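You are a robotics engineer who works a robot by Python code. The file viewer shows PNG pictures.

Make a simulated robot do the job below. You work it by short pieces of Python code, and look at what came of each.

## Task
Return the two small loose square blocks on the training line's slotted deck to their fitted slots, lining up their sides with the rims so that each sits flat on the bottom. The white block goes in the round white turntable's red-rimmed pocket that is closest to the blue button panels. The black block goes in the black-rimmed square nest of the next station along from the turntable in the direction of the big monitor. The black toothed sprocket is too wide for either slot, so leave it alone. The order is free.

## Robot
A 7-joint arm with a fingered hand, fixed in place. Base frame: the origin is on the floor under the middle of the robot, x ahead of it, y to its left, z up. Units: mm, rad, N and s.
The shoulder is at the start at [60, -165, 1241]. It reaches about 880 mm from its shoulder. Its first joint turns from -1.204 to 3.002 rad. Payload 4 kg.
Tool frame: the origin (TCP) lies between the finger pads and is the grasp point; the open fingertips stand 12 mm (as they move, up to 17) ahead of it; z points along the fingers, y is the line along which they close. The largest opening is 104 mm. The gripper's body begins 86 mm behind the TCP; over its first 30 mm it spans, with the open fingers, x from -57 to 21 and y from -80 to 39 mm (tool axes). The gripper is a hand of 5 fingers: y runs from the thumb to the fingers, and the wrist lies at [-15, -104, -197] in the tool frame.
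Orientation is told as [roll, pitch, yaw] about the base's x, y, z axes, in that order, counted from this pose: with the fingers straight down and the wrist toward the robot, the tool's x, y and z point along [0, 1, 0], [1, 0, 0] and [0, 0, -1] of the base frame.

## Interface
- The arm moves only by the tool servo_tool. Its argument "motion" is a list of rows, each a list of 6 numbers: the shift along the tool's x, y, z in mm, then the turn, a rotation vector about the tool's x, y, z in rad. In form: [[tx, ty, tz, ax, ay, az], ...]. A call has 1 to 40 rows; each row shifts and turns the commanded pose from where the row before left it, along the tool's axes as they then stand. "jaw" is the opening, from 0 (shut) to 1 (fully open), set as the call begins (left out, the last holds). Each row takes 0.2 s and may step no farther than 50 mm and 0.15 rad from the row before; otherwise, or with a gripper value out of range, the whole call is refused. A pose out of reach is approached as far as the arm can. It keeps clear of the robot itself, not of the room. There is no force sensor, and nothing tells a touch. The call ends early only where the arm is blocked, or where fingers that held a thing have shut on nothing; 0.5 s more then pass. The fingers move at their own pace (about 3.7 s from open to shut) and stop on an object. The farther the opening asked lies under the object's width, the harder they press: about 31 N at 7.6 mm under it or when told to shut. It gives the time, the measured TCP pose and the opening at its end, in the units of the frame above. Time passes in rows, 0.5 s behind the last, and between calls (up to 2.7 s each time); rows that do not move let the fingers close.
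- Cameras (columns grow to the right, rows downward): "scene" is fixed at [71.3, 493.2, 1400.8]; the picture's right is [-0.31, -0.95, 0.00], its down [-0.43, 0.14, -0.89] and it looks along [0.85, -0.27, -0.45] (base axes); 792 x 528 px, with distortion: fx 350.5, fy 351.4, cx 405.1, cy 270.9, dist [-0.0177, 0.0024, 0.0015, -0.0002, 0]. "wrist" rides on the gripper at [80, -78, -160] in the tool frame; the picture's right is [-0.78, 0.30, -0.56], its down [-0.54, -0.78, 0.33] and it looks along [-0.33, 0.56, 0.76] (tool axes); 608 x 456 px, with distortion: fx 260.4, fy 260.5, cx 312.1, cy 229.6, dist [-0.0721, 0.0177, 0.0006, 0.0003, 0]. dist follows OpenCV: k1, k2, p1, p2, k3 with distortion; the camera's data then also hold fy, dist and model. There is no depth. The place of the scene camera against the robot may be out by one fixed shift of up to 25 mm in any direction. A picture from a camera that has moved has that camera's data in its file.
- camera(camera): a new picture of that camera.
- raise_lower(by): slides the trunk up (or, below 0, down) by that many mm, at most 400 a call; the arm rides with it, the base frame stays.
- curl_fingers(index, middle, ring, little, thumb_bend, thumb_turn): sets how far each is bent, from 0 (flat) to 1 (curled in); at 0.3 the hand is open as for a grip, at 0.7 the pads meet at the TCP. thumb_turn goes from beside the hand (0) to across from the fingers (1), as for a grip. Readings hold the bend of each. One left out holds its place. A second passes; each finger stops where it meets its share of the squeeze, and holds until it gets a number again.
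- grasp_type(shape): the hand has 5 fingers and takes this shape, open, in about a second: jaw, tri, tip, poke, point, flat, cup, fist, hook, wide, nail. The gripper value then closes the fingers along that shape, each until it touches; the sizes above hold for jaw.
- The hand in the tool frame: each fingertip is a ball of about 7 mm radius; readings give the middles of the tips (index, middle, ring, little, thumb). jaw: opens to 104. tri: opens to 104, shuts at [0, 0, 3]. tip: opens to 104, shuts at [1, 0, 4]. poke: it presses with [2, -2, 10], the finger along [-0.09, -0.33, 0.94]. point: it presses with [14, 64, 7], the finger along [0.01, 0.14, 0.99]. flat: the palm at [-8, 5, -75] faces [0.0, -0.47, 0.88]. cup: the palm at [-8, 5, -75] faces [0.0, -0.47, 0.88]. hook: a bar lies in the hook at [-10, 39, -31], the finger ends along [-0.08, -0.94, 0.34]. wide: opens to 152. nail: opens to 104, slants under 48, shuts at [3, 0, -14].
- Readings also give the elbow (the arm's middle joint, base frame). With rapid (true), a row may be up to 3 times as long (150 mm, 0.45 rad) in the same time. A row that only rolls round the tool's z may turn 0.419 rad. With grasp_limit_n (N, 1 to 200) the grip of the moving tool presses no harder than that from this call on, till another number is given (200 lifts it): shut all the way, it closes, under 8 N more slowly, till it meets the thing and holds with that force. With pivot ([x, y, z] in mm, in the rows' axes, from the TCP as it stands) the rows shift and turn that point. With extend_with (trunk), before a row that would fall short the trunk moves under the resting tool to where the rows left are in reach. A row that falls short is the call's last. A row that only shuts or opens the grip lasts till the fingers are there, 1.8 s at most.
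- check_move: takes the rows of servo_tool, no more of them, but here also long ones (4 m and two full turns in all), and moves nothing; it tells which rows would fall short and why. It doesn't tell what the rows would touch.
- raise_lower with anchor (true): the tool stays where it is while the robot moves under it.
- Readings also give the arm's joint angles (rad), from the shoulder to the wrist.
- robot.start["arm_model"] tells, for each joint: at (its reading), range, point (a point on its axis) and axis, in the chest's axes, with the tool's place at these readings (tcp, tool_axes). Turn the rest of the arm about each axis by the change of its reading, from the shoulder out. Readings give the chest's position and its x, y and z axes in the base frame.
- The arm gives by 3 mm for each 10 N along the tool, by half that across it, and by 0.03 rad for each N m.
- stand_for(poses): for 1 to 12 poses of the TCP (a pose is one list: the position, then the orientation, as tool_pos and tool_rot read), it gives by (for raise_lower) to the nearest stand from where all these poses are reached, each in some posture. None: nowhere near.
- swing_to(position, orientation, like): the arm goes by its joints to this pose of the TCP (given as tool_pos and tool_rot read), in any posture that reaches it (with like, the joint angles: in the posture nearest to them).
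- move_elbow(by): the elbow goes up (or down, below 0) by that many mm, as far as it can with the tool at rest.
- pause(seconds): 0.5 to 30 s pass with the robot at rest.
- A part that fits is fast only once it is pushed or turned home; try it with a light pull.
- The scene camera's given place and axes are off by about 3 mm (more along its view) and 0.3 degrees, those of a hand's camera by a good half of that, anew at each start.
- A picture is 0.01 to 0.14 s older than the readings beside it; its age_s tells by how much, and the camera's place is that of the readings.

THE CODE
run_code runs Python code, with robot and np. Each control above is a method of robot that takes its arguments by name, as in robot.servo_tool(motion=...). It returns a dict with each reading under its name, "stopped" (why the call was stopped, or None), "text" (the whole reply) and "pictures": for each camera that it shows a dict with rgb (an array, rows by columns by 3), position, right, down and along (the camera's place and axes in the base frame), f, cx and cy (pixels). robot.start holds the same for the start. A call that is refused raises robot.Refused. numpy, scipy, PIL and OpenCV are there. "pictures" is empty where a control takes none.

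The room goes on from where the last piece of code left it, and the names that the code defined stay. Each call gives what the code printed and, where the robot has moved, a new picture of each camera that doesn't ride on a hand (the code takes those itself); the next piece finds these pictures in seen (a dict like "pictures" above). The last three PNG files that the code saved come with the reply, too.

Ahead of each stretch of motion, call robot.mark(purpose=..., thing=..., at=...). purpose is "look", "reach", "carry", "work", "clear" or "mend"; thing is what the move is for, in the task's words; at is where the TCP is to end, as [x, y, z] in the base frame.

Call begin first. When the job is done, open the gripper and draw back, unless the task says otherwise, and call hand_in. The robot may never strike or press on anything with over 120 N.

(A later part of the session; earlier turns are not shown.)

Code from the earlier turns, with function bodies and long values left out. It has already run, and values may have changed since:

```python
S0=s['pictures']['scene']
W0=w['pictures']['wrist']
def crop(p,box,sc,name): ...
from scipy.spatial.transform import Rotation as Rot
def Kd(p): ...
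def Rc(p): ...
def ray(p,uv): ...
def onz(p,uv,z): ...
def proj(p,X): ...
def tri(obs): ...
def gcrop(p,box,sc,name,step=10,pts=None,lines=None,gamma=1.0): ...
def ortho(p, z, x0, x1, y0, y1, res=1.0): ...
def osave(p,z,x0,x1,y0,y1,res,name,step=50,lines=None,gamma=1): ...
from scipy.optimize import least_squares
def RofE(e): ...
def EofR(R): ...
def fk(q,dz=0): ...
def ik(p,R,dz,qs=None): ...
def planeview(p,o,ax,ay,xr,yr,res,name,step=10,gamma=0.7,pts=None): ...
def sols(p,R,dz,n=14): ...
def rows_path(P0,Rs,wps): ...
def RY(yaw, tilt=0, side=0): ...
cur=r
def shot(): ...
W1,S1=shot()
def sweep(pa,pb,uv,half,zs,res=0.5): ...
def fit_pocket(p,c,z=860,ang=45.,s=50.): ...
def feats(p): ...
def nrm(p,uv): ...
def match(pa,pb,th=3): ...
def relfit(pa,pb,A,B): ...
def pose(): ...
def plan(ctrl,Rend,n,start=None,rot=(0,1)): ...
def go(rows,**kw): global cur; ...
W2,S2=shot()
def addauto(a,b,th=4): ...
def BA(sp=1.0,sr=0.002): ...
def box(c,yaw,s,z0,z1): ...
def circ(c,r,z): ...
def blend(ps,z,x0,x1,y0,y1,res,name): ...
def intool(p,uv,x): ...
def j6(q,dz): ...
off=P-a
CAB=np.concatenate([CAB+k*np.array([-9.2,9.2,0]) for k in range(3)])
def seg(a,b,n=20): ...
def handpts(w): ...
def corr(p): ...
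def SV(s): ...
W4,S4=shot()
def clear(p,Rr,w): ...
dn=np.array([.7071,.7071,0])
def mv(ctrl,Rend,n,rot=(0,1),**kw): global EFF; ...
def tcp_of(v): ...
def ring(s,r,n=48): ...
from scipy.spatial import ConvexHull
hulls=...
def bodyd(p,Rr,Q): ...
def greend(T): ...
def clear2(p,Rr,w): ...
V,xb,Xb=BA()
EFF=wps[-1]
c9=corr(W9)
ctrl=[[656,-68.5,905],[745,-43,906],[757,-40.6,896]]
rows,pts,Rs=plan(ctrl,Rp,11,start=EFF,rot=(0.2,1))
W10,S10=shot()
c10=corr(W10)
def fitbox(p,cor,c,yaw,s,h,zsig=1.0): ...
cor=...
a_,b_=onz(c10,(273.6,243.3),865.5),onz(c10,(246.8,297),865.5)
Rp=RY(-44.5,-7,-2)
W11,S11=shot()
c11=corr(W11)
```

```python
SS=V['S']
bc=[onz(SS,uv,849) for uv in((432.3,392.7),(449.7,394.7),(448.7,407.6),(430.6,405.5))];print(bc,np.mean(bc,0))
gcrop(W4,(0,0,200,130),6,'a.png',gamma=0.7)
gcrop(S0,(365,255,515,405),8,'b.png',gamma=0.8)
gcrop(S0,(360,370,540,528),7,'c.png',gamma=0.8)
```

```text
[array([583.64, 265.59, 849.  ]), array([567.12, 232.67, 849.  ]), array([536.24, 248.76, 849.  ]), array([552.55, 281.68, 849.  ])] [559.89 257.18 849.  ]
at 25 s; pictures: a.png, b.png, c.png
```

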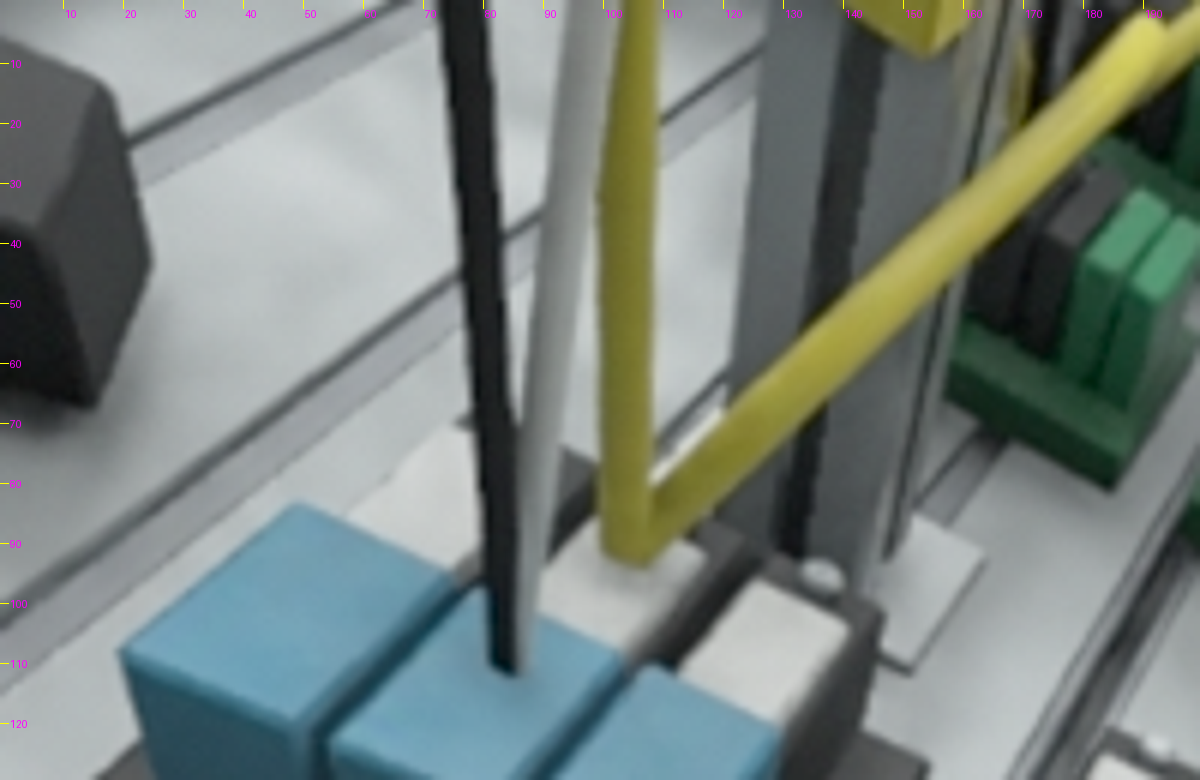

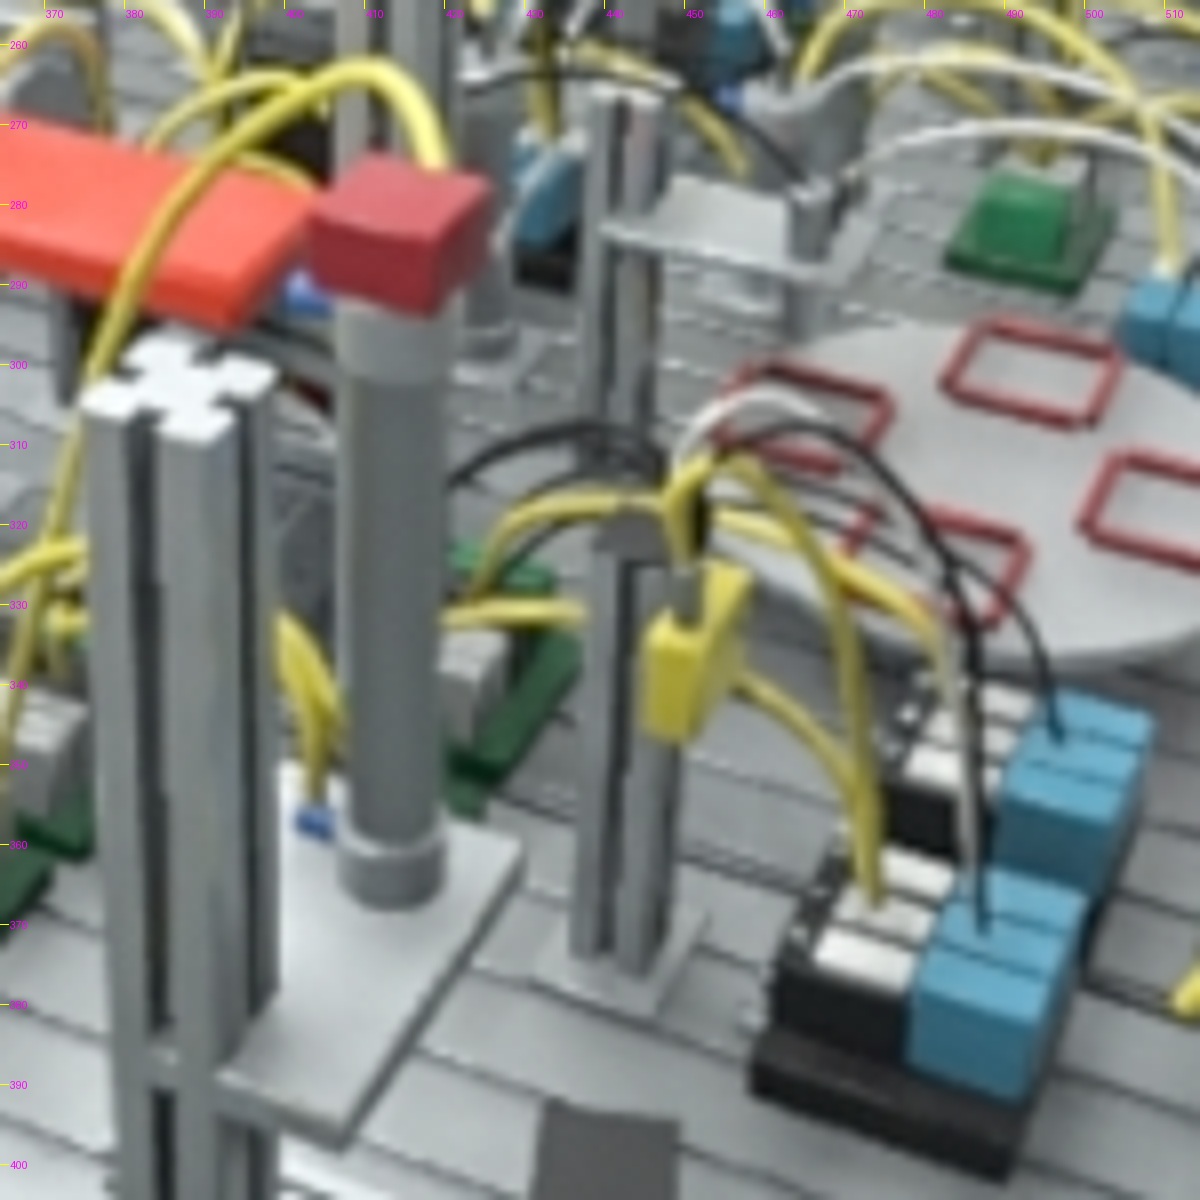

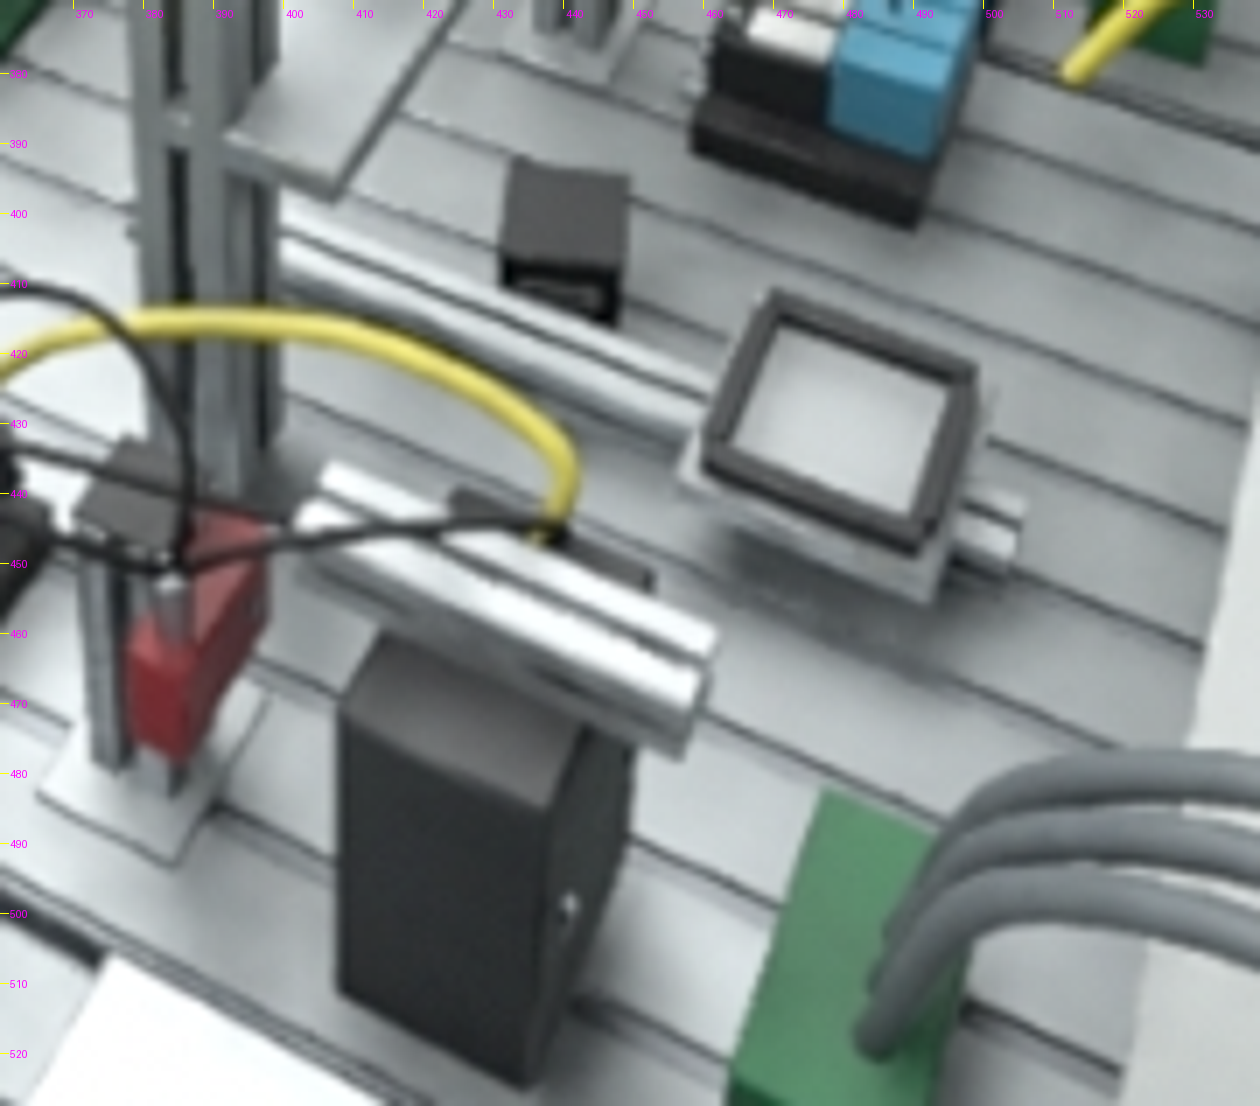

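```python
def na(X): X=np.array(X);return np.array([(X[0]+X[1])*.70711,(X[0]-X[1])*.70711,X[2]])
def xy(n,a,z): return np.array([(n+a)*.70711,(n-a)*.70711,z])
def above(p,uv,Xb_):
    o,r=ray(p,uv);t=((Xb_-o)[:2]@r[:2])/(r[:2]@r[:2]);return o+t*r
def show(n,X): print(n,np.round(X,1),'n,a',na(X)[:2].round(1))
for a,b in(((17.5,13.5),(432.3,392.7)),((5,38),(449.7,394.7))): X,e=tri([(V['W4'],a),(SS,b)]);show('blk',X);print(e[0])
for uv in((25,43.5),(15,67.5)): show('blk bottom',onz(V['W4'],uv,821))
b_=onz(SS,(400,431),821);show('col base far right',b_);t_=above(SS,(399,301),b_);show('col top',t_)
for uv in((374.5,305),(390,309.5),(384,296)): show('  coltop',onz(SS,uv,t_[2]))
pl=above(SS,(391.5,388.5),onz(SS,(390,309.5),t_[2]));show('plate',pl)
for uv in((407,395),(430,360),(399,350),(413.5,364)): show('  plate',onz(SS,uv,pl[2]))
show('cyl top',above(SS,(414,279),onz(SS,(413.5,364),pl[2])))
b_=onz(SS,(443,372),824);show('sens post',b_);show(' top',above(SS,(444,321),b_))
X,e=tri([(V['W2'],(148,35.5)),(V['W4'],(153.5,9)),(SS,(456.5,338))]);show('yellow sensor',X);print(e)
b_=onz(SS,(434.5,525.3),821);show('box',b_);t_=above(SS,(437.5,484.5),b_);show(' top',t_)
for uv in((407.5,471),(453,451),(424,439)): show('  boxtop',onz(SS,uv,t_[2]))
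for uv in((460,463),(404,440)): show('  rod',onz(SS,uv,t_[2]+18))
for uv in((505,444),(400,403)): show('  rail',onz(SS,uv,838))
for z in (850,860,870):
    for uv in((469.7,410.3),(499.5,421.3),(491,446.7),(459.3,433.7)): show('  nest %d'%z,onz(SS,uv,z))
X,e=tri([(V['W7'],(492,104)),(SS,(593,276.5))]);show('reg',X);X,e=tri([(V['W7'],(430,89)),(SS,(566.7,282.3))]);show('post',X)
show('regL',onz(SS,(586,362),965));show('postL',onz(SS,(556,363),940))
gcrop(W1,(0,0,160,456),2.5,'a.png',step=20);gcrop(W0,(0,0,160,456),2.5,'b.png',step=20)
```

```text
blk [586.1 265.  847.4] n,a [601.8 227.1]
0.7956867600521661
blk [568.8 232.3 848.1] n,a [566.5 237.9]
0.71894670683397
blk bottom [586.9 265.1 821. ] n,a [602.5 227.6]
blk bottom [570.4 233.8 821. ] n,a [568.7 238. ]
col base far right [535.1 352.5 821. ] n,a [627.7 129.1]
col top [ 534.9  351.8 1120.3] n,a [627.  129.5]
  coltop [ 535.3  391.7 1120.3] n,a [655.5 101.5]
  coltop [ 515.4  372.1 1120.3] n,a [627.5 101.3]
  coltop [ 557.4  370.6 1120.3] n,a [656.2 132.1]
plate [515.6 372.8 958.5] n,a [628.2 100.9]
  plate [493.2 351.7 958.5] n,a [597.5 100. ]
  plate [563.6 282.3 958.5] n,a [598.1 199. ]
  plate [610.4 330.4 958.5] n,a [665.3 198. ]
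  plate [562.7 316.1 958.5] n,a [621.5 174.4]
cyl top [ 563.   317.  1140.1] n,a [622.2 174. ]
sens post [659.2 207.2 824. ] n,a [612.6 319.6]
 top [661.2 211.4 969.6] n,a [617. 318.]
yellow sensor [648.4 184.9 928.4] n,a [589.2 327.8]
[np.float64(1.3888066928848626), np.float64(0.19572638506304846), np.float64(1.5763134378847472)]
box [354.9 351.8 821. ] n,a [499.7   2.2]
 top [354.7 351.4 922.9] n,a [499.3   2.3]
  boxtop [386.8 385.6 922.9] n,a [546.1   0.9]
  boxtop [396.  308.5 922.9] n,a [498.2  61.9]
  boxtop [429.8 343.7 922.9] n,a [546.9  60.8]
  rod [363.6 313.6 940.9] n,a [478.8  35.3]
  rod [424.5 378.9 940.9] n,a [568.1  32.2]
  rail [435.  179.7 838. ] n,a [434.7 180.5]
  rail [587.7 336.3 838. ] n,a [653.4 177.8]
  nest 850 [516.2 211.9 850. ] n,a [514.8 215.1]
  nest 850 [474.3 169.2 850. ] n,a [455.  215.7]
  nest 850 [430.5 213.1 850. ] n,a [455.1 153.7]
  nest 850 [472.9 255.5 850. ] n,a [515.1 153.7]
  nest 860 [508.3 216.8 860. ] n,a [512.8 206.1]
  nest 860 [467.2 174.9 860. ] n,a [454.  206.7]
  nest 860 [424.2 218.  860. ] n,a [454.1 145.8]
  nest 860 [465.9 259.7 860. ] n,a [513.  145.8]
  nest 870 [500.5 221.7 870. ] n,a [510.7 197.1]
  nest 870 [460.1 180.6 870. ] n,a [453.  197.7]
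  nest 870 [417.9 222.9 870. ] n,a [453.1 137.9]
  nest 870 [458.8 263.8 870. ] n,a [511.  137.9]
reg [ 727.2 -260.3  972.9] n,a [330.2 698.2]
post [ 752.9 -199.4  952.5] n,a [391.4 673.4]
regL [460.4   7.  965. ] n,a [330.5 320.6]
postL [498.1  39.2 940. ] n,a [379.9 324.5]
at 25 s; pictures: a.png, b.png
```

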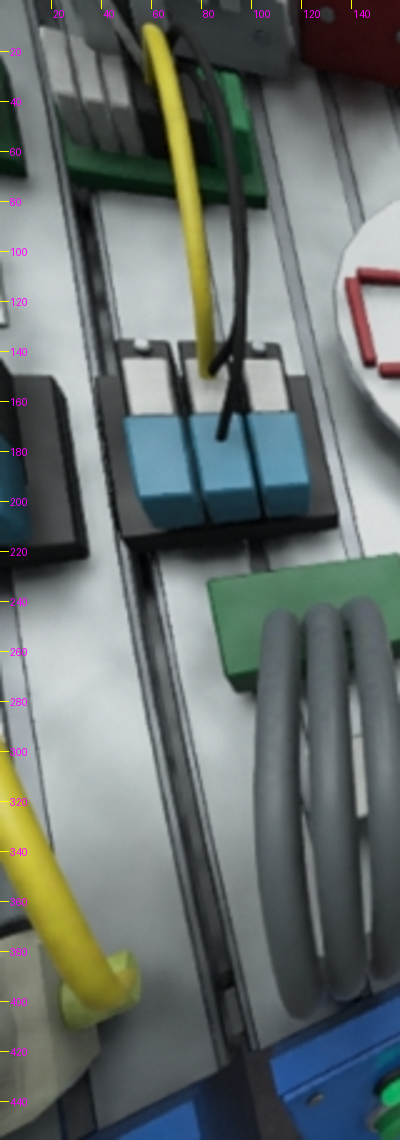

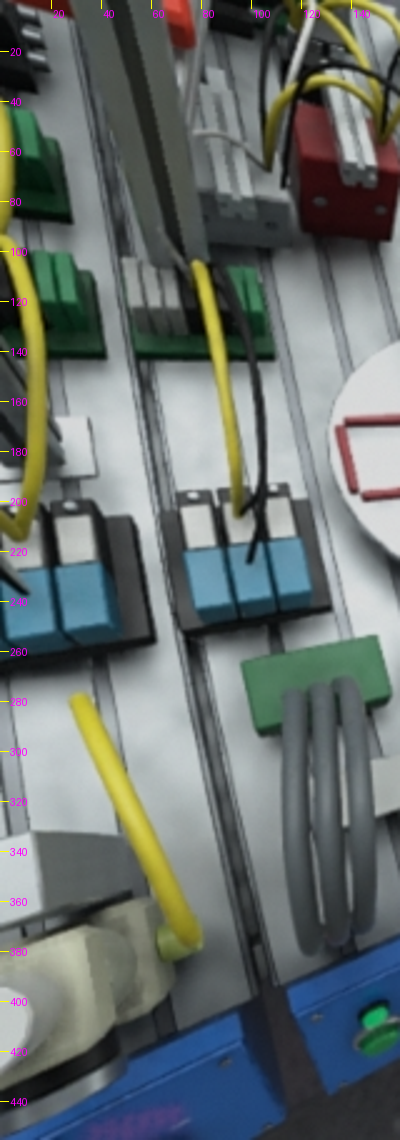

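```python
b_=onz(SS,(450,347.5),928.4);show('sensor near bottom',b_);t_=above(SS,(450.5,335),b_);show(' top',t_);show(' left',onz(SS,(444.5,333.5),t_[2]))
g_=onz(SS,(450,332),t_[2]);show('gland',g_);show(' gtop',above(SS,(450.3,325),g_))
def onplane(p,uv,A_,B_):
    o,r=ray(p,uv);nn=np.cross(B_-A_,[0,0,1]);return o+r*((A_-o)@nn)/(r@nn)
e1=onz(V['W2'],(77,144),872);e2=onz(V['W2'],(97,120),868);show('e1',e1);show('e2',e2)
cabs=[]
for e_,uvs in((e1,[(450,324),(451,314),(457,306),(463,304),(470,309),(478,317),(484,330),(486.5,345),(487.5,370)]),(e2,[(450,324),(449,317),(455,312),(463,317),(469,328),(472.5,345),(474,367)])):
    c=np.array([onplane(SS,uv,g_,e_) for uv in uvs]);cabs.append(c);print(np.array([na(x) for x in c]).round())
gcrop(W2,(0,0,250,220),4,'a.png',lines=[proj(V['W2'],c[3:]) for c in cabs])
for yw in (54,58,62):
  for tau,side in((0,0),(7,0),(7,-4),(7,4)):
    for z,back in((841,0),(900,45),(940,85)):
        p=np.array([561.8,257.7,z])-back*RY(yw)[:,1];qq,e=ik(p-off,RY(yw,tau,side),-140,np.array([1.4,0,-1.45,1.2,-1.9,0.9,-2.7]));print(yw,tau,side,z,qq,round(e,1),end=' | ')
    print()
```

```text
sensor near bottom [620.1 213.  928.4] n,a [589.1 287.9]
 top [620.4 213.7 961.3] n,a [589.8 287.6]
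 left [629.2 223.7 961.3] n,a [603.  286.7]
gland [630.4 210.3 961.3] n,a [594.5 297. ]
 gtop [630.6 210.7 979.3] n,a [594.9 296.9]
e1 [584.5 137.  872. ] n,a [510.1 316.5]
e2 [607.  161.1 868. ] n,a [543.1 315.3]
[[ 596.  297.  982.]
 [ 595.  297. 1007.]
 [ 584.  299. 1028.]
 [ 573.  302. 1035.]
 [ 558.  305. 1025.]
 [ 541.  309. 1009.]
 [ 526.  313.  979.]
 [ 518.  315.  942.]
 [ 509.  317.  875.]]
[[ 596.  297.  982.]
 [ 598.  296.  999.]
 [ 587.  300. 1013.]
 [ 571.  305. 1002.]
 [ 558.  310.  975.]
 [ 547.  314.  932.]
 [ 540.  317.  871.]]
54 0 0 841 [ 1.42 -0.04 -1.54  1.23 -1.97  0.95 -2.74] 0.0 | 54 0 0 900 [ 1.5   0.1  -1.49  1.47 -1.93  1.06 -2.65] 0.0 | 54 0 0 940 [ 1.56  0.2  -1.45  1.64 -1.89  1.13 -2.6 ] 0.0 | 
54 7 0 841 [ 1.37  0.03 -1.53  1.34 -2.11  0.85 -2.65] 0.0 | 54 7 0 900 [ 1.45  0.16 -1.47  1.57 -2.07  0.97 -2.58] 0.0 | 54 7 0 940 [ 1.51  0.26 -1.43  1.74 -2.02  1.05 -2.53] 0.0 | 
54 7 -4 841 [ 1.38  0.02 -1.55  1.36 -2.19  0.88 -2.6 ] 0.0 | 54 7 -4 900 [ 1.47  0.15 -1.49  1.6  -2.14  1.01 -2.54] 0.0 | 54 7 -4 940 [ 1.53  0.25 -1.45  1.76 -2.08  1.08 -2.5 ] 0.0 | 
54 7 4 841 [ 1.36  0.04 -1.51  1.32 -2.02  0.83 -2.71] 0.0 | 54 7 4 900 [ 1.44  0.18 -1.45  1.55 -2.    0.94 -2.62] 0.0 | 54 7 4 940 [ 1.49  0.28 -1.41  1.71 -1.95  1.02 -2.57] 0.0 | 
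58 0 0 841 [ 1.41 -0.03 -1.52  1.21 -1.91  0.94 -2.85] 0.0 | 58 0 0 900 [ 1.5   0.11 -1.48  1.45 -1.88  1.04 -2.76] 0.0 | 58 0 0 940 [ 1.55  0.21 -1.43  1.61 -1.84  1.11 -2.72] 0.0 | 
58 7 0 841 [ 1.37  0.04 -1.53  1.32 -2.02  0.82 -2.77] 0.0 | 58 7 0 900 [ 1.45  0.17 -1.47  1.55 -1.99  0.93 -2.7 ] 0.0 | 58 7 0 940 [ 1.51  0.28 -1.42  1.71 -1.95  1.01 -2.66] 0.0 | 
58 7 -4 841 [ 1.39  0.03 -1.55  1.35 -2.11  0.85 -2.71] 0.0 | 58 7 -4 900 [ 1.47  0.16 -1.49  1.57 -2.07  0.96 -2.65] 0.0 | 58 7 -4 940 [ 1.52  0.27 -1.44  1.73 -2.02  1.04 -2.62] 0.0 | 
58 7 4 841 [ 1.35  0.04 -1.5   1.29 -1.94  0.81 -2.84] 0.0 | 58 7 4 900 [ 1.43  0.18 -1.44  1.52 -1.91  0.92 -2.75] 0.0 | 58 7 4 940 [ 1.49  0.29 -1.4   1.68 -1.87  0.99 -2.7 ] 0.0 | 
62 0 0 841 [ 1.4  -0.04 -1.51  1.19 -1.86  0.93 -2.97] 0.0 | 62 0 0 900 [ 1.49  0.11 -1.46  1.42 -1.82  1.03 -2.88] 0.0 | 62 0 0 940 [ 1.54  0.22 -1.42  1.58 -1.78  1.1  -2.84] 0.0 | 
62 7 0 841 [ 1.37  0.04 -1.51  1.29 -1.94  0.81 -2.91] 0.0 | 62 7 0 900 [ 1.45  0.18 -1.46  1.52 -1.91  0.91 -2.83] 0.0 | 62 7 0 940 [ 1.5   0.29 -1.41  1.67 -1.87  0.98 -2.79] 0.0 | 
62 7 -4 841 [ 1.39  0.03 -1.55  1.33 -2.03  0.82 -2.83] 0.0 | 62 7 -4 900 [ 1.47  0.17 -1.49  1.55 -2.    0.92 -2.77] 0.0 | 62 7 -4 940 [ 1.52  0.28 -1.44  1.7  -1.94  1.   -2.75] 0.0 | 
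62 7 4 841 [ 1.34  0.04 -1.47  1.26 -1.86  0.81 -2.98] 0.0 | 62 7 4 900 [ 1.42  0.18 -1.43  1.48 -1.83  0.91 -2.89] 0.0 | 62 7 4 940 [ 1.47  0.29 -1.38  1.64 -1.79  0.98 -2.84] 0.0 |
at 25 s; pictures: a.png
```

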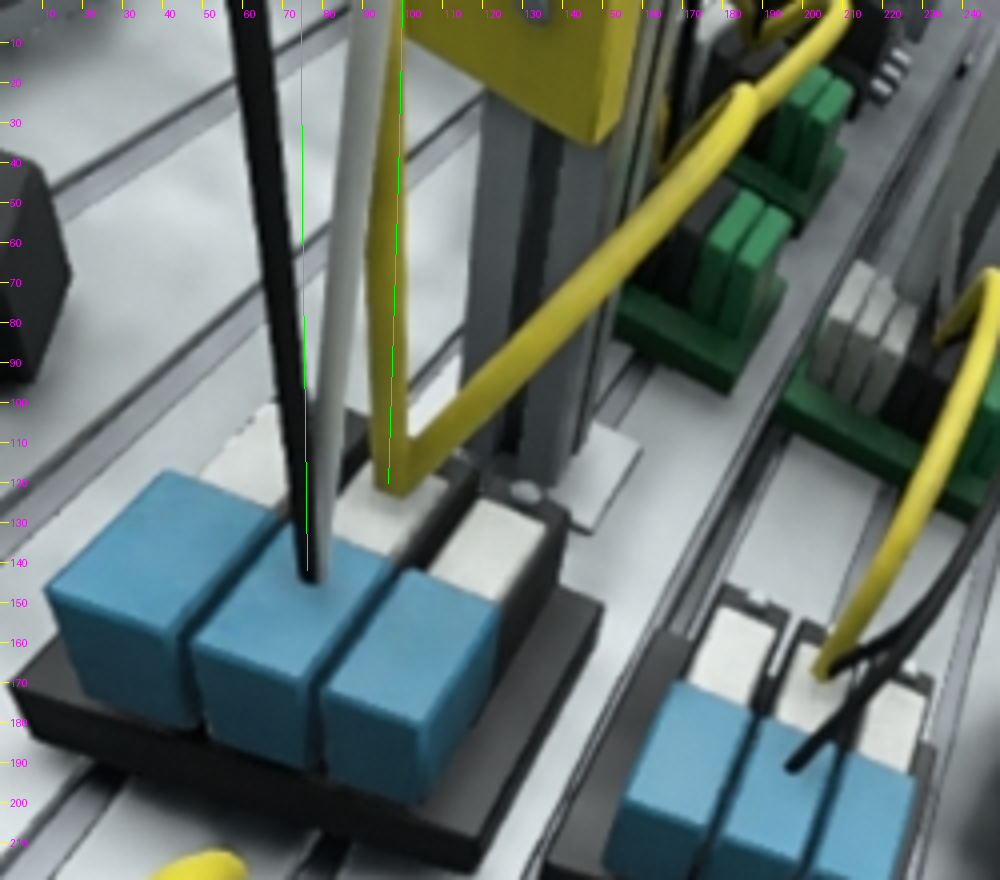

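```python
tgt=EFF[0]+[-14,-4,50]
rows,pts,Rs=plan([EFF[0]+[0,0,36],tgt],RY(-42,-5,-1),5,start=EFF,rot=(0.5,1));rows=[[0.]*6]+rows;print(pts)
print(robot.check_move(motion=rows)['text'])
robot.mark(purpose='clear',thing='white block',at=list(tgt.round()))
go(rows,jaw=0.5);EFF=(pts[-1],Rs[-1])
W12,S12=shot();c12=corr(W12);P,R=pose();print(P-EFF[0])
gcrop(c12,(195,225,305,335),9,'b.png',gamma=0.8)
gcrop(S12,(480,280,550,345),12,'c.png',gamma=0.8)
crop(W12,(0,0,608,456),2,'a.png')
```

```text
rows 5 max step 14.0 mm 0.025 rad
[[756.34 -41.24 886.85]
 [755.24 -41.56 899.14]
 [752.16 -42.44 912.77]
 [747.01 -43.91 923.86]
 [742.5  -45.2  929.5 ]]
every row is in reach
fingertips at the last pose, as now bent (base frame): [[765.0, -53.0, 925.0], [753.0, -67.0, 925.0], [728.0, -64.0, 996.0], [719.0, -71.0, 1002.0], [724.0, -26.0, 930.0]]
time_s: 28.1
tool_pos: [743.2, -43.7, 931.6]
tool_rot: [-0.016, 0.088, -0.732]
opening: 52.4
shape: tri
bend: [0.49, 0.5, 0.95, 0.96, 0.5, 1.0]
fingertips: [[7.8, 33.8, 4.0], [-9.0, 32.7, 4.0], [-25.3, -7.3, -56.6], [-35.6, -7.9, -62.0], [-0.1, -33.7, 3.3]]
joint angles: [1.578, 0.073, -1.412, 0.73, -2.238, 1.576, -1.799]
elbow: [401.9, -167.9, 1107.8]
joints allow a turn about the tool's z of: [0.175, -1.047]
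trunk travel left (down, up): [-596.0, 314.0]
chest position: [4.5, -0.7, 1100.5]
chest axes: [[1.0, 0.0, -0.0038], [0.0, 1.0, 0.0011], [0.0038, -0.0011, 1.0]]
[0.7 1.5 2.1]
at 28 s; pictures: scene, b.png, c.png, a.png
```

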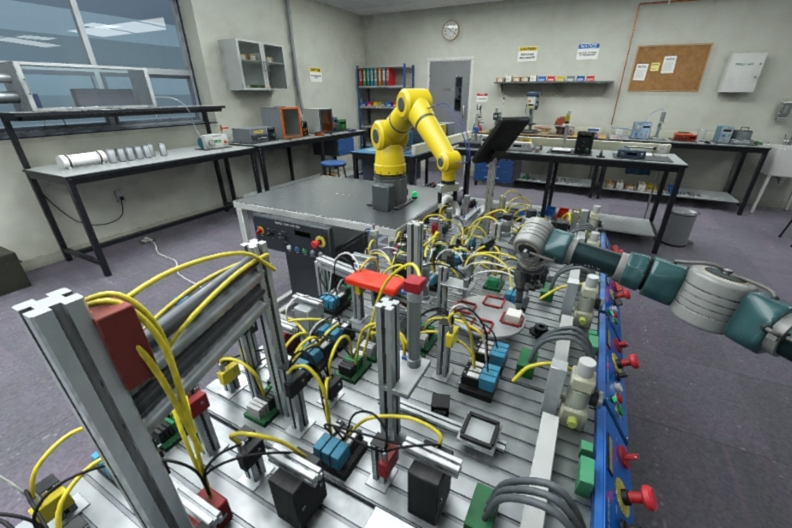

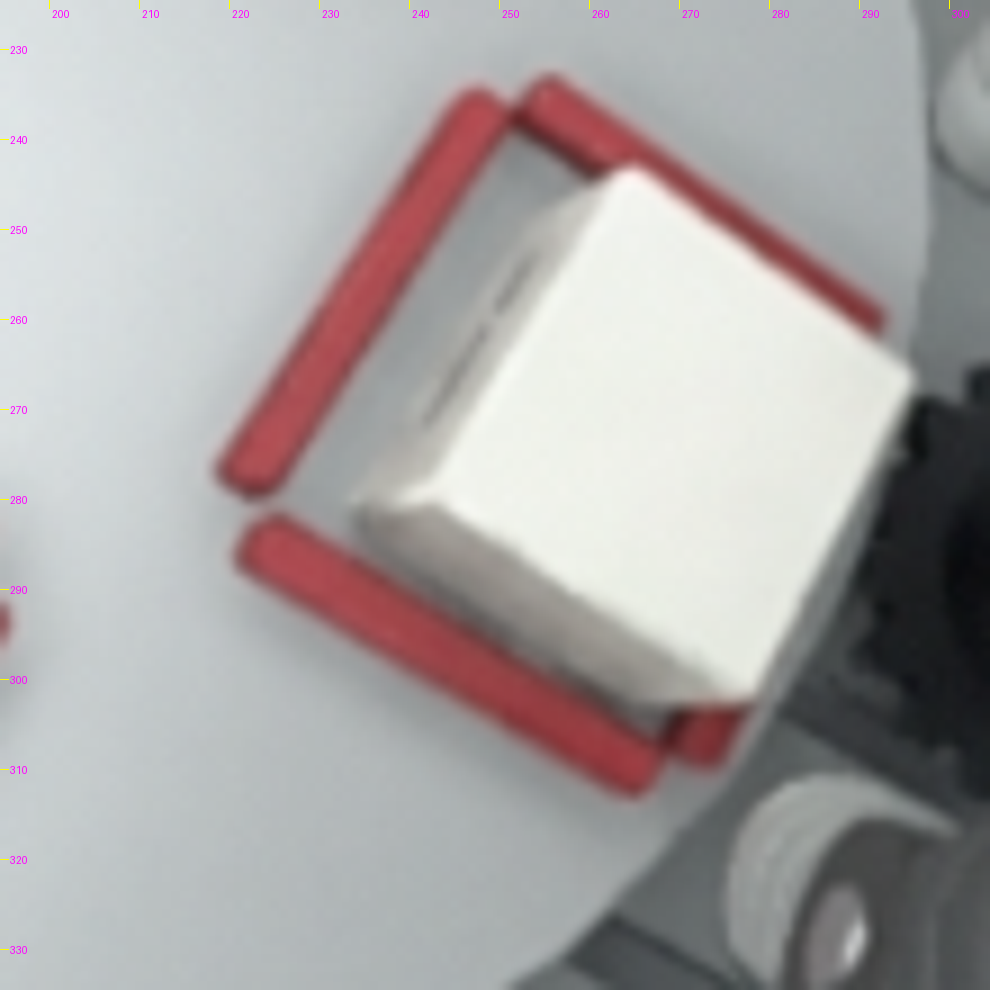

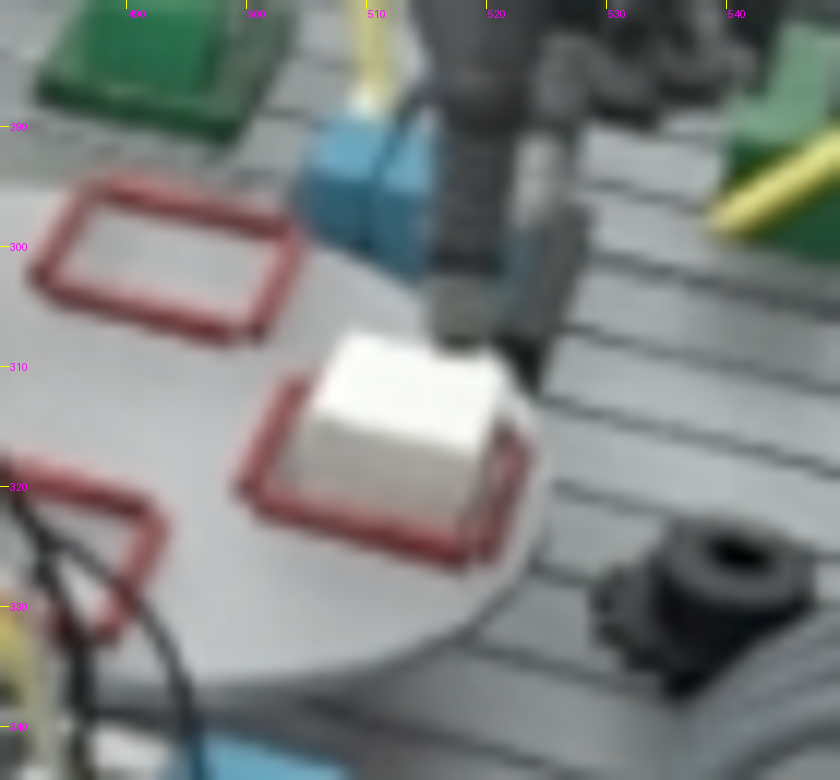

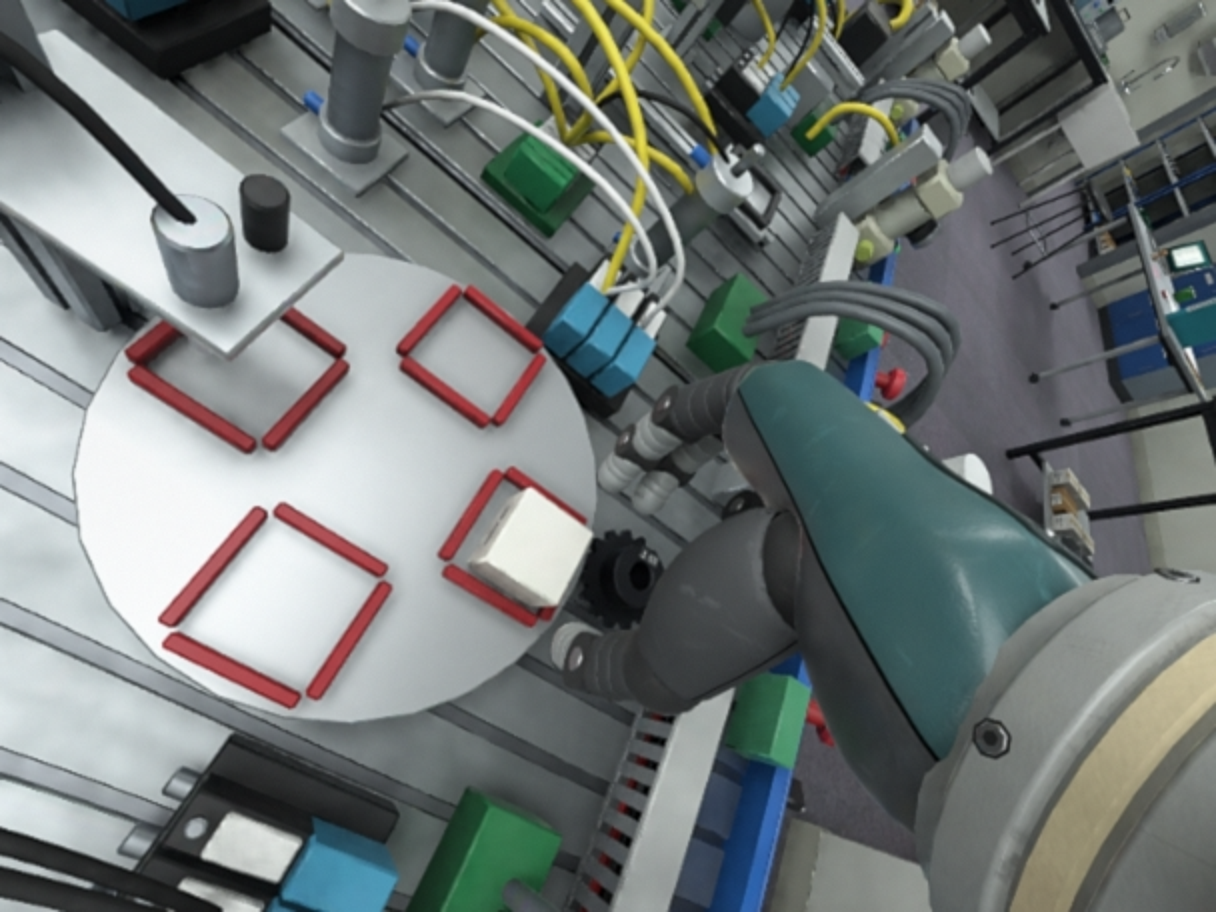

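```python
print(fitbox(c12,[((1,-1,1),(264.7,241.8)),((-1,-1,1),(297,266)),((1,1,1),(242.3,279.8)),((-1,1,1),(277.7,302.3)),((1,1,0),(232.7,282)),((-1,1,0),(265.5,303.5))],[756,-38,860.5],45,37,28))
def bpts(n0,n1,a0,a1,z0,z1,s=6):
    g=[np.linspace(l,h,max(2,int((h-l)/s)+1)) for l,h in((n0,n1),(a0,a1),(z0,z1))];N,A_,Z=[v.ravel() for v in np.meshgrid(*g)]
    m=(N==n0)|(N==n1)|(A_==a0)|(A_==a1)|(Z==z0)|(Z==z1);return xy(N[m],A_[m],Z[m]).T
def dens(c,n=60):
    t=np.linspace(0,len(c)-1,n);return np.stack([np.interp(t,range(len(c)),c[:,i]) for i in range(3)],1)
OB={'grey':(CAB,6),'greyL':(CAB+xy(0,-375,0),6),'plate':(bpts(598,665,100,199,951,959,4),0),'cyl':(bpts(605,638,158,190,959,1145),0),'col':(bpts(627,657,101,131,821,1120),0),
'sensor':(bpts(589,604,287,329,928,962,4),0),'spost':(bpts(604,627,307,330,821,972),0),'scab':(np.r_[dens(cabs[0]),dens(cabs[1]),dens(cabs[0])+np.outer((dens(cabs[0])[:,2]-872)/160,xy(0,-10,0))],3),
'valve':(bpts(488,570,280,365,821,873),0),'valve2':(bpts(488,570,385,460,821,875),0),'vcab':(bpts(510,700,415,435,870,945,10),0),'postL':(bpts(366,393,295,326,821,953),0),'regL':(bpts(308,352,298,345,821,974),0),
'box':(bpts(478,568,0,62,821,943),0),'rail':(bpts(434,690,160,181,821,839,4),0),'nest':(bpts(449,518,140,210,821,864,5),0),'white':(bpts(489,526,543,580,860,889),0),'tplate':(bpts(640,720,540,590,930,1010,10),0),
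'hose':(bpts(330,460,328,338,821,925,10),0),'ductL':(bpts(354,385,70,280,821,863),0)}
camH=ConvexHull(np.array([80,-78,-160])+np.array([13*(i*np.array([-.78,.3,-.56])+j*np.array([-.54,-.78,.33]))-k*np.array([-.33,.56,.76]) for i in(-1,1) for j in(-1,1) for k in(-2,28)])).equations
brH=ConvexHull(np.array([[x,y,z] for x in(10,85) for y in(-100,-75) for z in(-160,-190)],float)).equations
def segd(Q,a,b):
    t=np.clip((Q-a)@(b-a)/((b-a)@(b-a)),0,1);return np.linalg.norm(Q-a-t[:,None]*(b-a),axis=1)
def allclear(p,Rr,w,qs,held=None,top=3):
    qq,e=ik(p-off,Rr,-140,qs);jp=fk(qq,-140)[2]+off;a=j6(qq,-140);F,T=handpts(w);res=[]
    for k,(Q,r) in OB.items():
        L=(Q-p)@Rr;d={}
        for nm,h in zip(('palm','flange','curled','thbase','cam','bracket'),hulls+[camH,brH]): d[nm]=(L@h[:,:3].T+h[:,3]).max(1).min()
        d['fing']=min(segd(L,u,v).min() for u,v in((F[0],F[19]),(F[19],F[39]),(F[40],F[59]),(F[59],F[79]),(F[39],np.array([11,26,-70])),(F[79],np.array([-9,26,-70]))))-8
        d['thumb']=min(segd(L,T[0],T[19]).min(),segd(L,T[19],T[39]).min())-8.5
        D=Q-jp[5];al=D@a;rad=np.linalg.norm(D-al[:,None]*a,axis=1);d['wrist']=np.hypot(np.maximum(abs(al)-48,0),np.maximum(rad-39,0)).min()
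        d['forearm']=segd(Q,jp[3],jp[5]).min()-42;d['elbow']=np.linalg.norm(Q-jp[3],axis=1).min()-70
        if held is not None: d['held']=(abs((Q-(p+Rr@held[0]))@(Rr@held[1]))-[18.5,18.5,14]).max(1).min()
        nm=min(d,key=d.get);res.append((round(d[nm]-r,1),k,nm))
    return qq,e,' '.join('%s/%s %.1f'%(k,nm,v) for v,k,nm in sorted(res)[:top])
def checkpath(pts,Rs,w,held=None):
    qs=np.array(cur['joint angles'])
    for p,Rr in zip(pts,Rs):
        qs[2]=-1.42;qs,e,s=allclear(p,Rr,w,qs,held);print(na(p).round(),'yaw %.0f'%np.degrees(EofR(Rr)[2]),'q7 %.2f e %.1f'%(qs[6],e),s)
EFF=(EFF[0]+[0.5,0.8,1.6],EFF[1])
Rb=RY(60,5,0)
ctrl=[xy(470,530,1005),xy(450,380,1010),xy(450,215,1005),xy(505,212,925)]
rows,pts,Rs=plan(ctrl,Rb,20,start=EFF);checkpath(pts,Rs,52)
print(robot.check_move(motion=rows)['text'])
BB=np.array([561.8,257.7,835])
pp=[xy(530,222,900),xy(555,222,875),xy(570,220,864),xy(578,217,855),xy(579.5,215,842)]
checkpath(pp,[Rb]*5,52)
```

```text
(array([753.11, -39.5 , 860.46,  -0.86,   0.28,  44.25,  37.18]), np.float64(1.8932539275839844))
rows 20 max step 29.5 mm 0.104 rad
[491. 553. 940.] yaw -38 q7 -1.83 e 0.0 white/fing 36.4 vcab/thbase 74.9 valve2/thumb 79.5
[487. 548. 952.] yaw -34 q7 -1.86 e 0.0 white/fing 48.3 vcab/thumb 75.1 grey/thbase 80.9
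[482. 539. 966.] yaw -30 q7 -1.89 e 0.0 white/fing 62.6 vcab/curled 73.8 grey/thbase 78.4
[476. 526. 981.] yaw -25 q7 -1.92 e 0.0 vcab/thumb 73.7 grey/thbase 76.0 white/fing 77.5
[470. 508. 994.] yaw -20 q7 -1.94 e 0.0 grey/thumb 72.7 vcab/thumb 75.1 white/fing 91.4
[ 465.  485. 1003.] yaw -14 q7 -1.96 e 0.0 grey/thumb 64.3 vcab/thumb 78.4 white/fing 104.1
[ 461.  459. 1007.] yaw -8 q7 -1.97 e 0.0 grey/thumb 59.4 vcab/fing 68.7 postL/thbase 105.9
[ 457.  431. 1008.] yaw -3 q7 -1.98 e 0.0 grey/thumb 56.2 vcab/fing 57.0 regL/thbase 86.3
[ 454.  402. 1009.] yaw 3 q7 -2.00 e 0.0 vcab/fing 56.6 grey/thumb 58.3 postL/thumb 75.1
[ 452.  373. 1009.] yaw 9 q7 -2.02 e 0.0 postL/thumb 58.8 vcab/fing 63.1 grey/curled 68.3
[ 451.  343. 1009.] yaw 15 q7 -2.04 e 0.0 postL/thumb 51.1 scab/fing 52.8 grey/curled 66.9
[ 450.  314. 1008.] yaw 21 q7 -2.07 e 0.0 scab/fing 39.1 postL/thumb 49.2 regL/thumb 65.4
[ 450.  286. 1007.] yaw 27 q7 -2.10 e 0.0 scab/fing 40.4 postL/thumb 50.7 regL/curled 63.7
[ 454.  260. 1001.] yaw 32 q7 -2.14 e 0.0 scab/fing 44.0 postL/thumb 58.5 regL/curled 64.3
[461. 239. 989.] yaw 38 q7 -2.19 e 0.0 scab/curled 44.3 postL/curled 66.0 regL/curled 78.3
[471. 225. 974.] yaw 43 q7 -2.26 e 0.0 scab/curled 29.2 postL/curled 58.6 hose/curled 77.4
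[482. 218. 958.] yaw 48 q7 -2.36 e 0.0 scab/palm 26.8 hose/curled 62.5 plate/fing 71.5
[492. 214. 945.] yaw 52 q7 -2.47 e 0.0 scab/palm 26.3 sensor/curled 55.8 hose/curled 56.7
[499. 213. 933.] yaw 56 q7 -2.57 e 0.0 scab/palm 31.2 sensor/curled 44.7 plate/fing 51.8
[505. 212. 925.] yaw 60 q7 -2.68 e 0.0 scab/palm 34.3 sensor/palm 42.8 plate/fing 45.3
every row is in reach
fingertips at the last pose, as now bent (base frame): [[516.0, 240.0, 923.0], [531.0, 231.0, 923.0], [522.0, 184.0, 979.0], [531.0, 177.0, 985.0], [490.0, 178.0, 918.0]]
[530. 222. 900.] yaw 60 q7 -2.79 e 0.0 scab/palm 19.7 sensor/palm 20.1 plate/fing 25.2
[555. 222. 875.] yaw 60 q7 -2.84 e 0.0 nest/thumb 13.3 plate/palm 13.3 sensor/palm 13.6
[570. 220. 864.] yaw 60 q7 -2.87 e 0.0 plate/palm 5.2 sensor/palm 11.6 cyl/palm 16.8
[578. 217. 855.] yaw 60 q7 -2.89 e 0.0 plate/palm 8.1 sensor/palm 12.5 valve/curled 15.3
[580. 215. 842.] yaw 60 q7 -2.89 e 0.0 regL/forearm 7.7 rail/fing 9.1 valve/curled 10.3
at 28 s; pictures: scene
```

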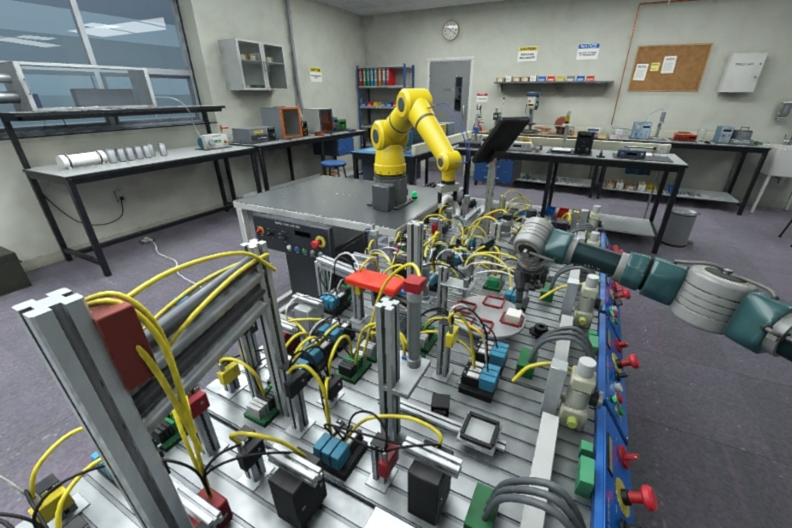

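```python
robot.mark(purpose='reach',thing='black block',at=[562,258,842])
mv(ctrl,Rb,19)
W13,S13=shot();c13=corr(W13);P,R=pose();st13=cur
def nbox(n0,n1,a0,a1,z0,z1):
    q=[(n0,a0),(n1,a0),(n1,a1),(n0,a1),(n0,a0)]
    return [np.array([xy(*k,z) for k in q]) for z in(z0,z1)]+[np.array([xy(*k,z0),xy(*k,z1)]) for k in q[:4]]
Mb=box(BB,62,37,821,849)+nbox(598,665,100,199,951,959)+nbox(589,604,287,329,928,962)+nbox(454,513,146,206,855,860)
gcrop(c13,(0,0,608,456),2.4,'a.png',step=20,lines=[proj(c13,dens(L,17)) for L in Mb],gamma=0.8)
gcrop(S13,(380,260,792,480),3.5,'c.png',step=20,gamma=0.8)
```

```text
rows 19 max step 31.1 mm 0.109 rad
time_s: 33.1
tool_pos: [506.3, 207.5, 924.3]
tool_rot: [-0.001, -0.095, 1.046]
opening: 52.4
shape: tri
bend: [0.49, 0.5, 0.95, 0.96, 0.5, 1.0]
fingertips: [[8.1, 32.4, 3.9], [-9.0, 32.7, 4.0], [-25.3, -7.3, -56.6], [-35.6, -7.9, -62.0], [-0.1, -33.7, 3.3]]
joint angles: [1.464, 0.209, -1.403, 1.67, -1.97, 1.047, -2.684]
elbow: [395.7, -217.3, 1066.3]
joints allow a turn about the tool's z of: [2.443, -0.175]
trunk travel left (down, up): [-596.0, 314.0]
chest position: [2.9, -1.4, 1097.6]
chest axes: [[1.0, 0.0, -0.003], [0.0, 1.0, 0.0009], [0.003, -0.0009, 1.0]]
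err [-0.7   0.32 -0.7 ] [ 6.2  -4.73 -1.29]
at 33 s; pictures: scene, a.png, c.png
```

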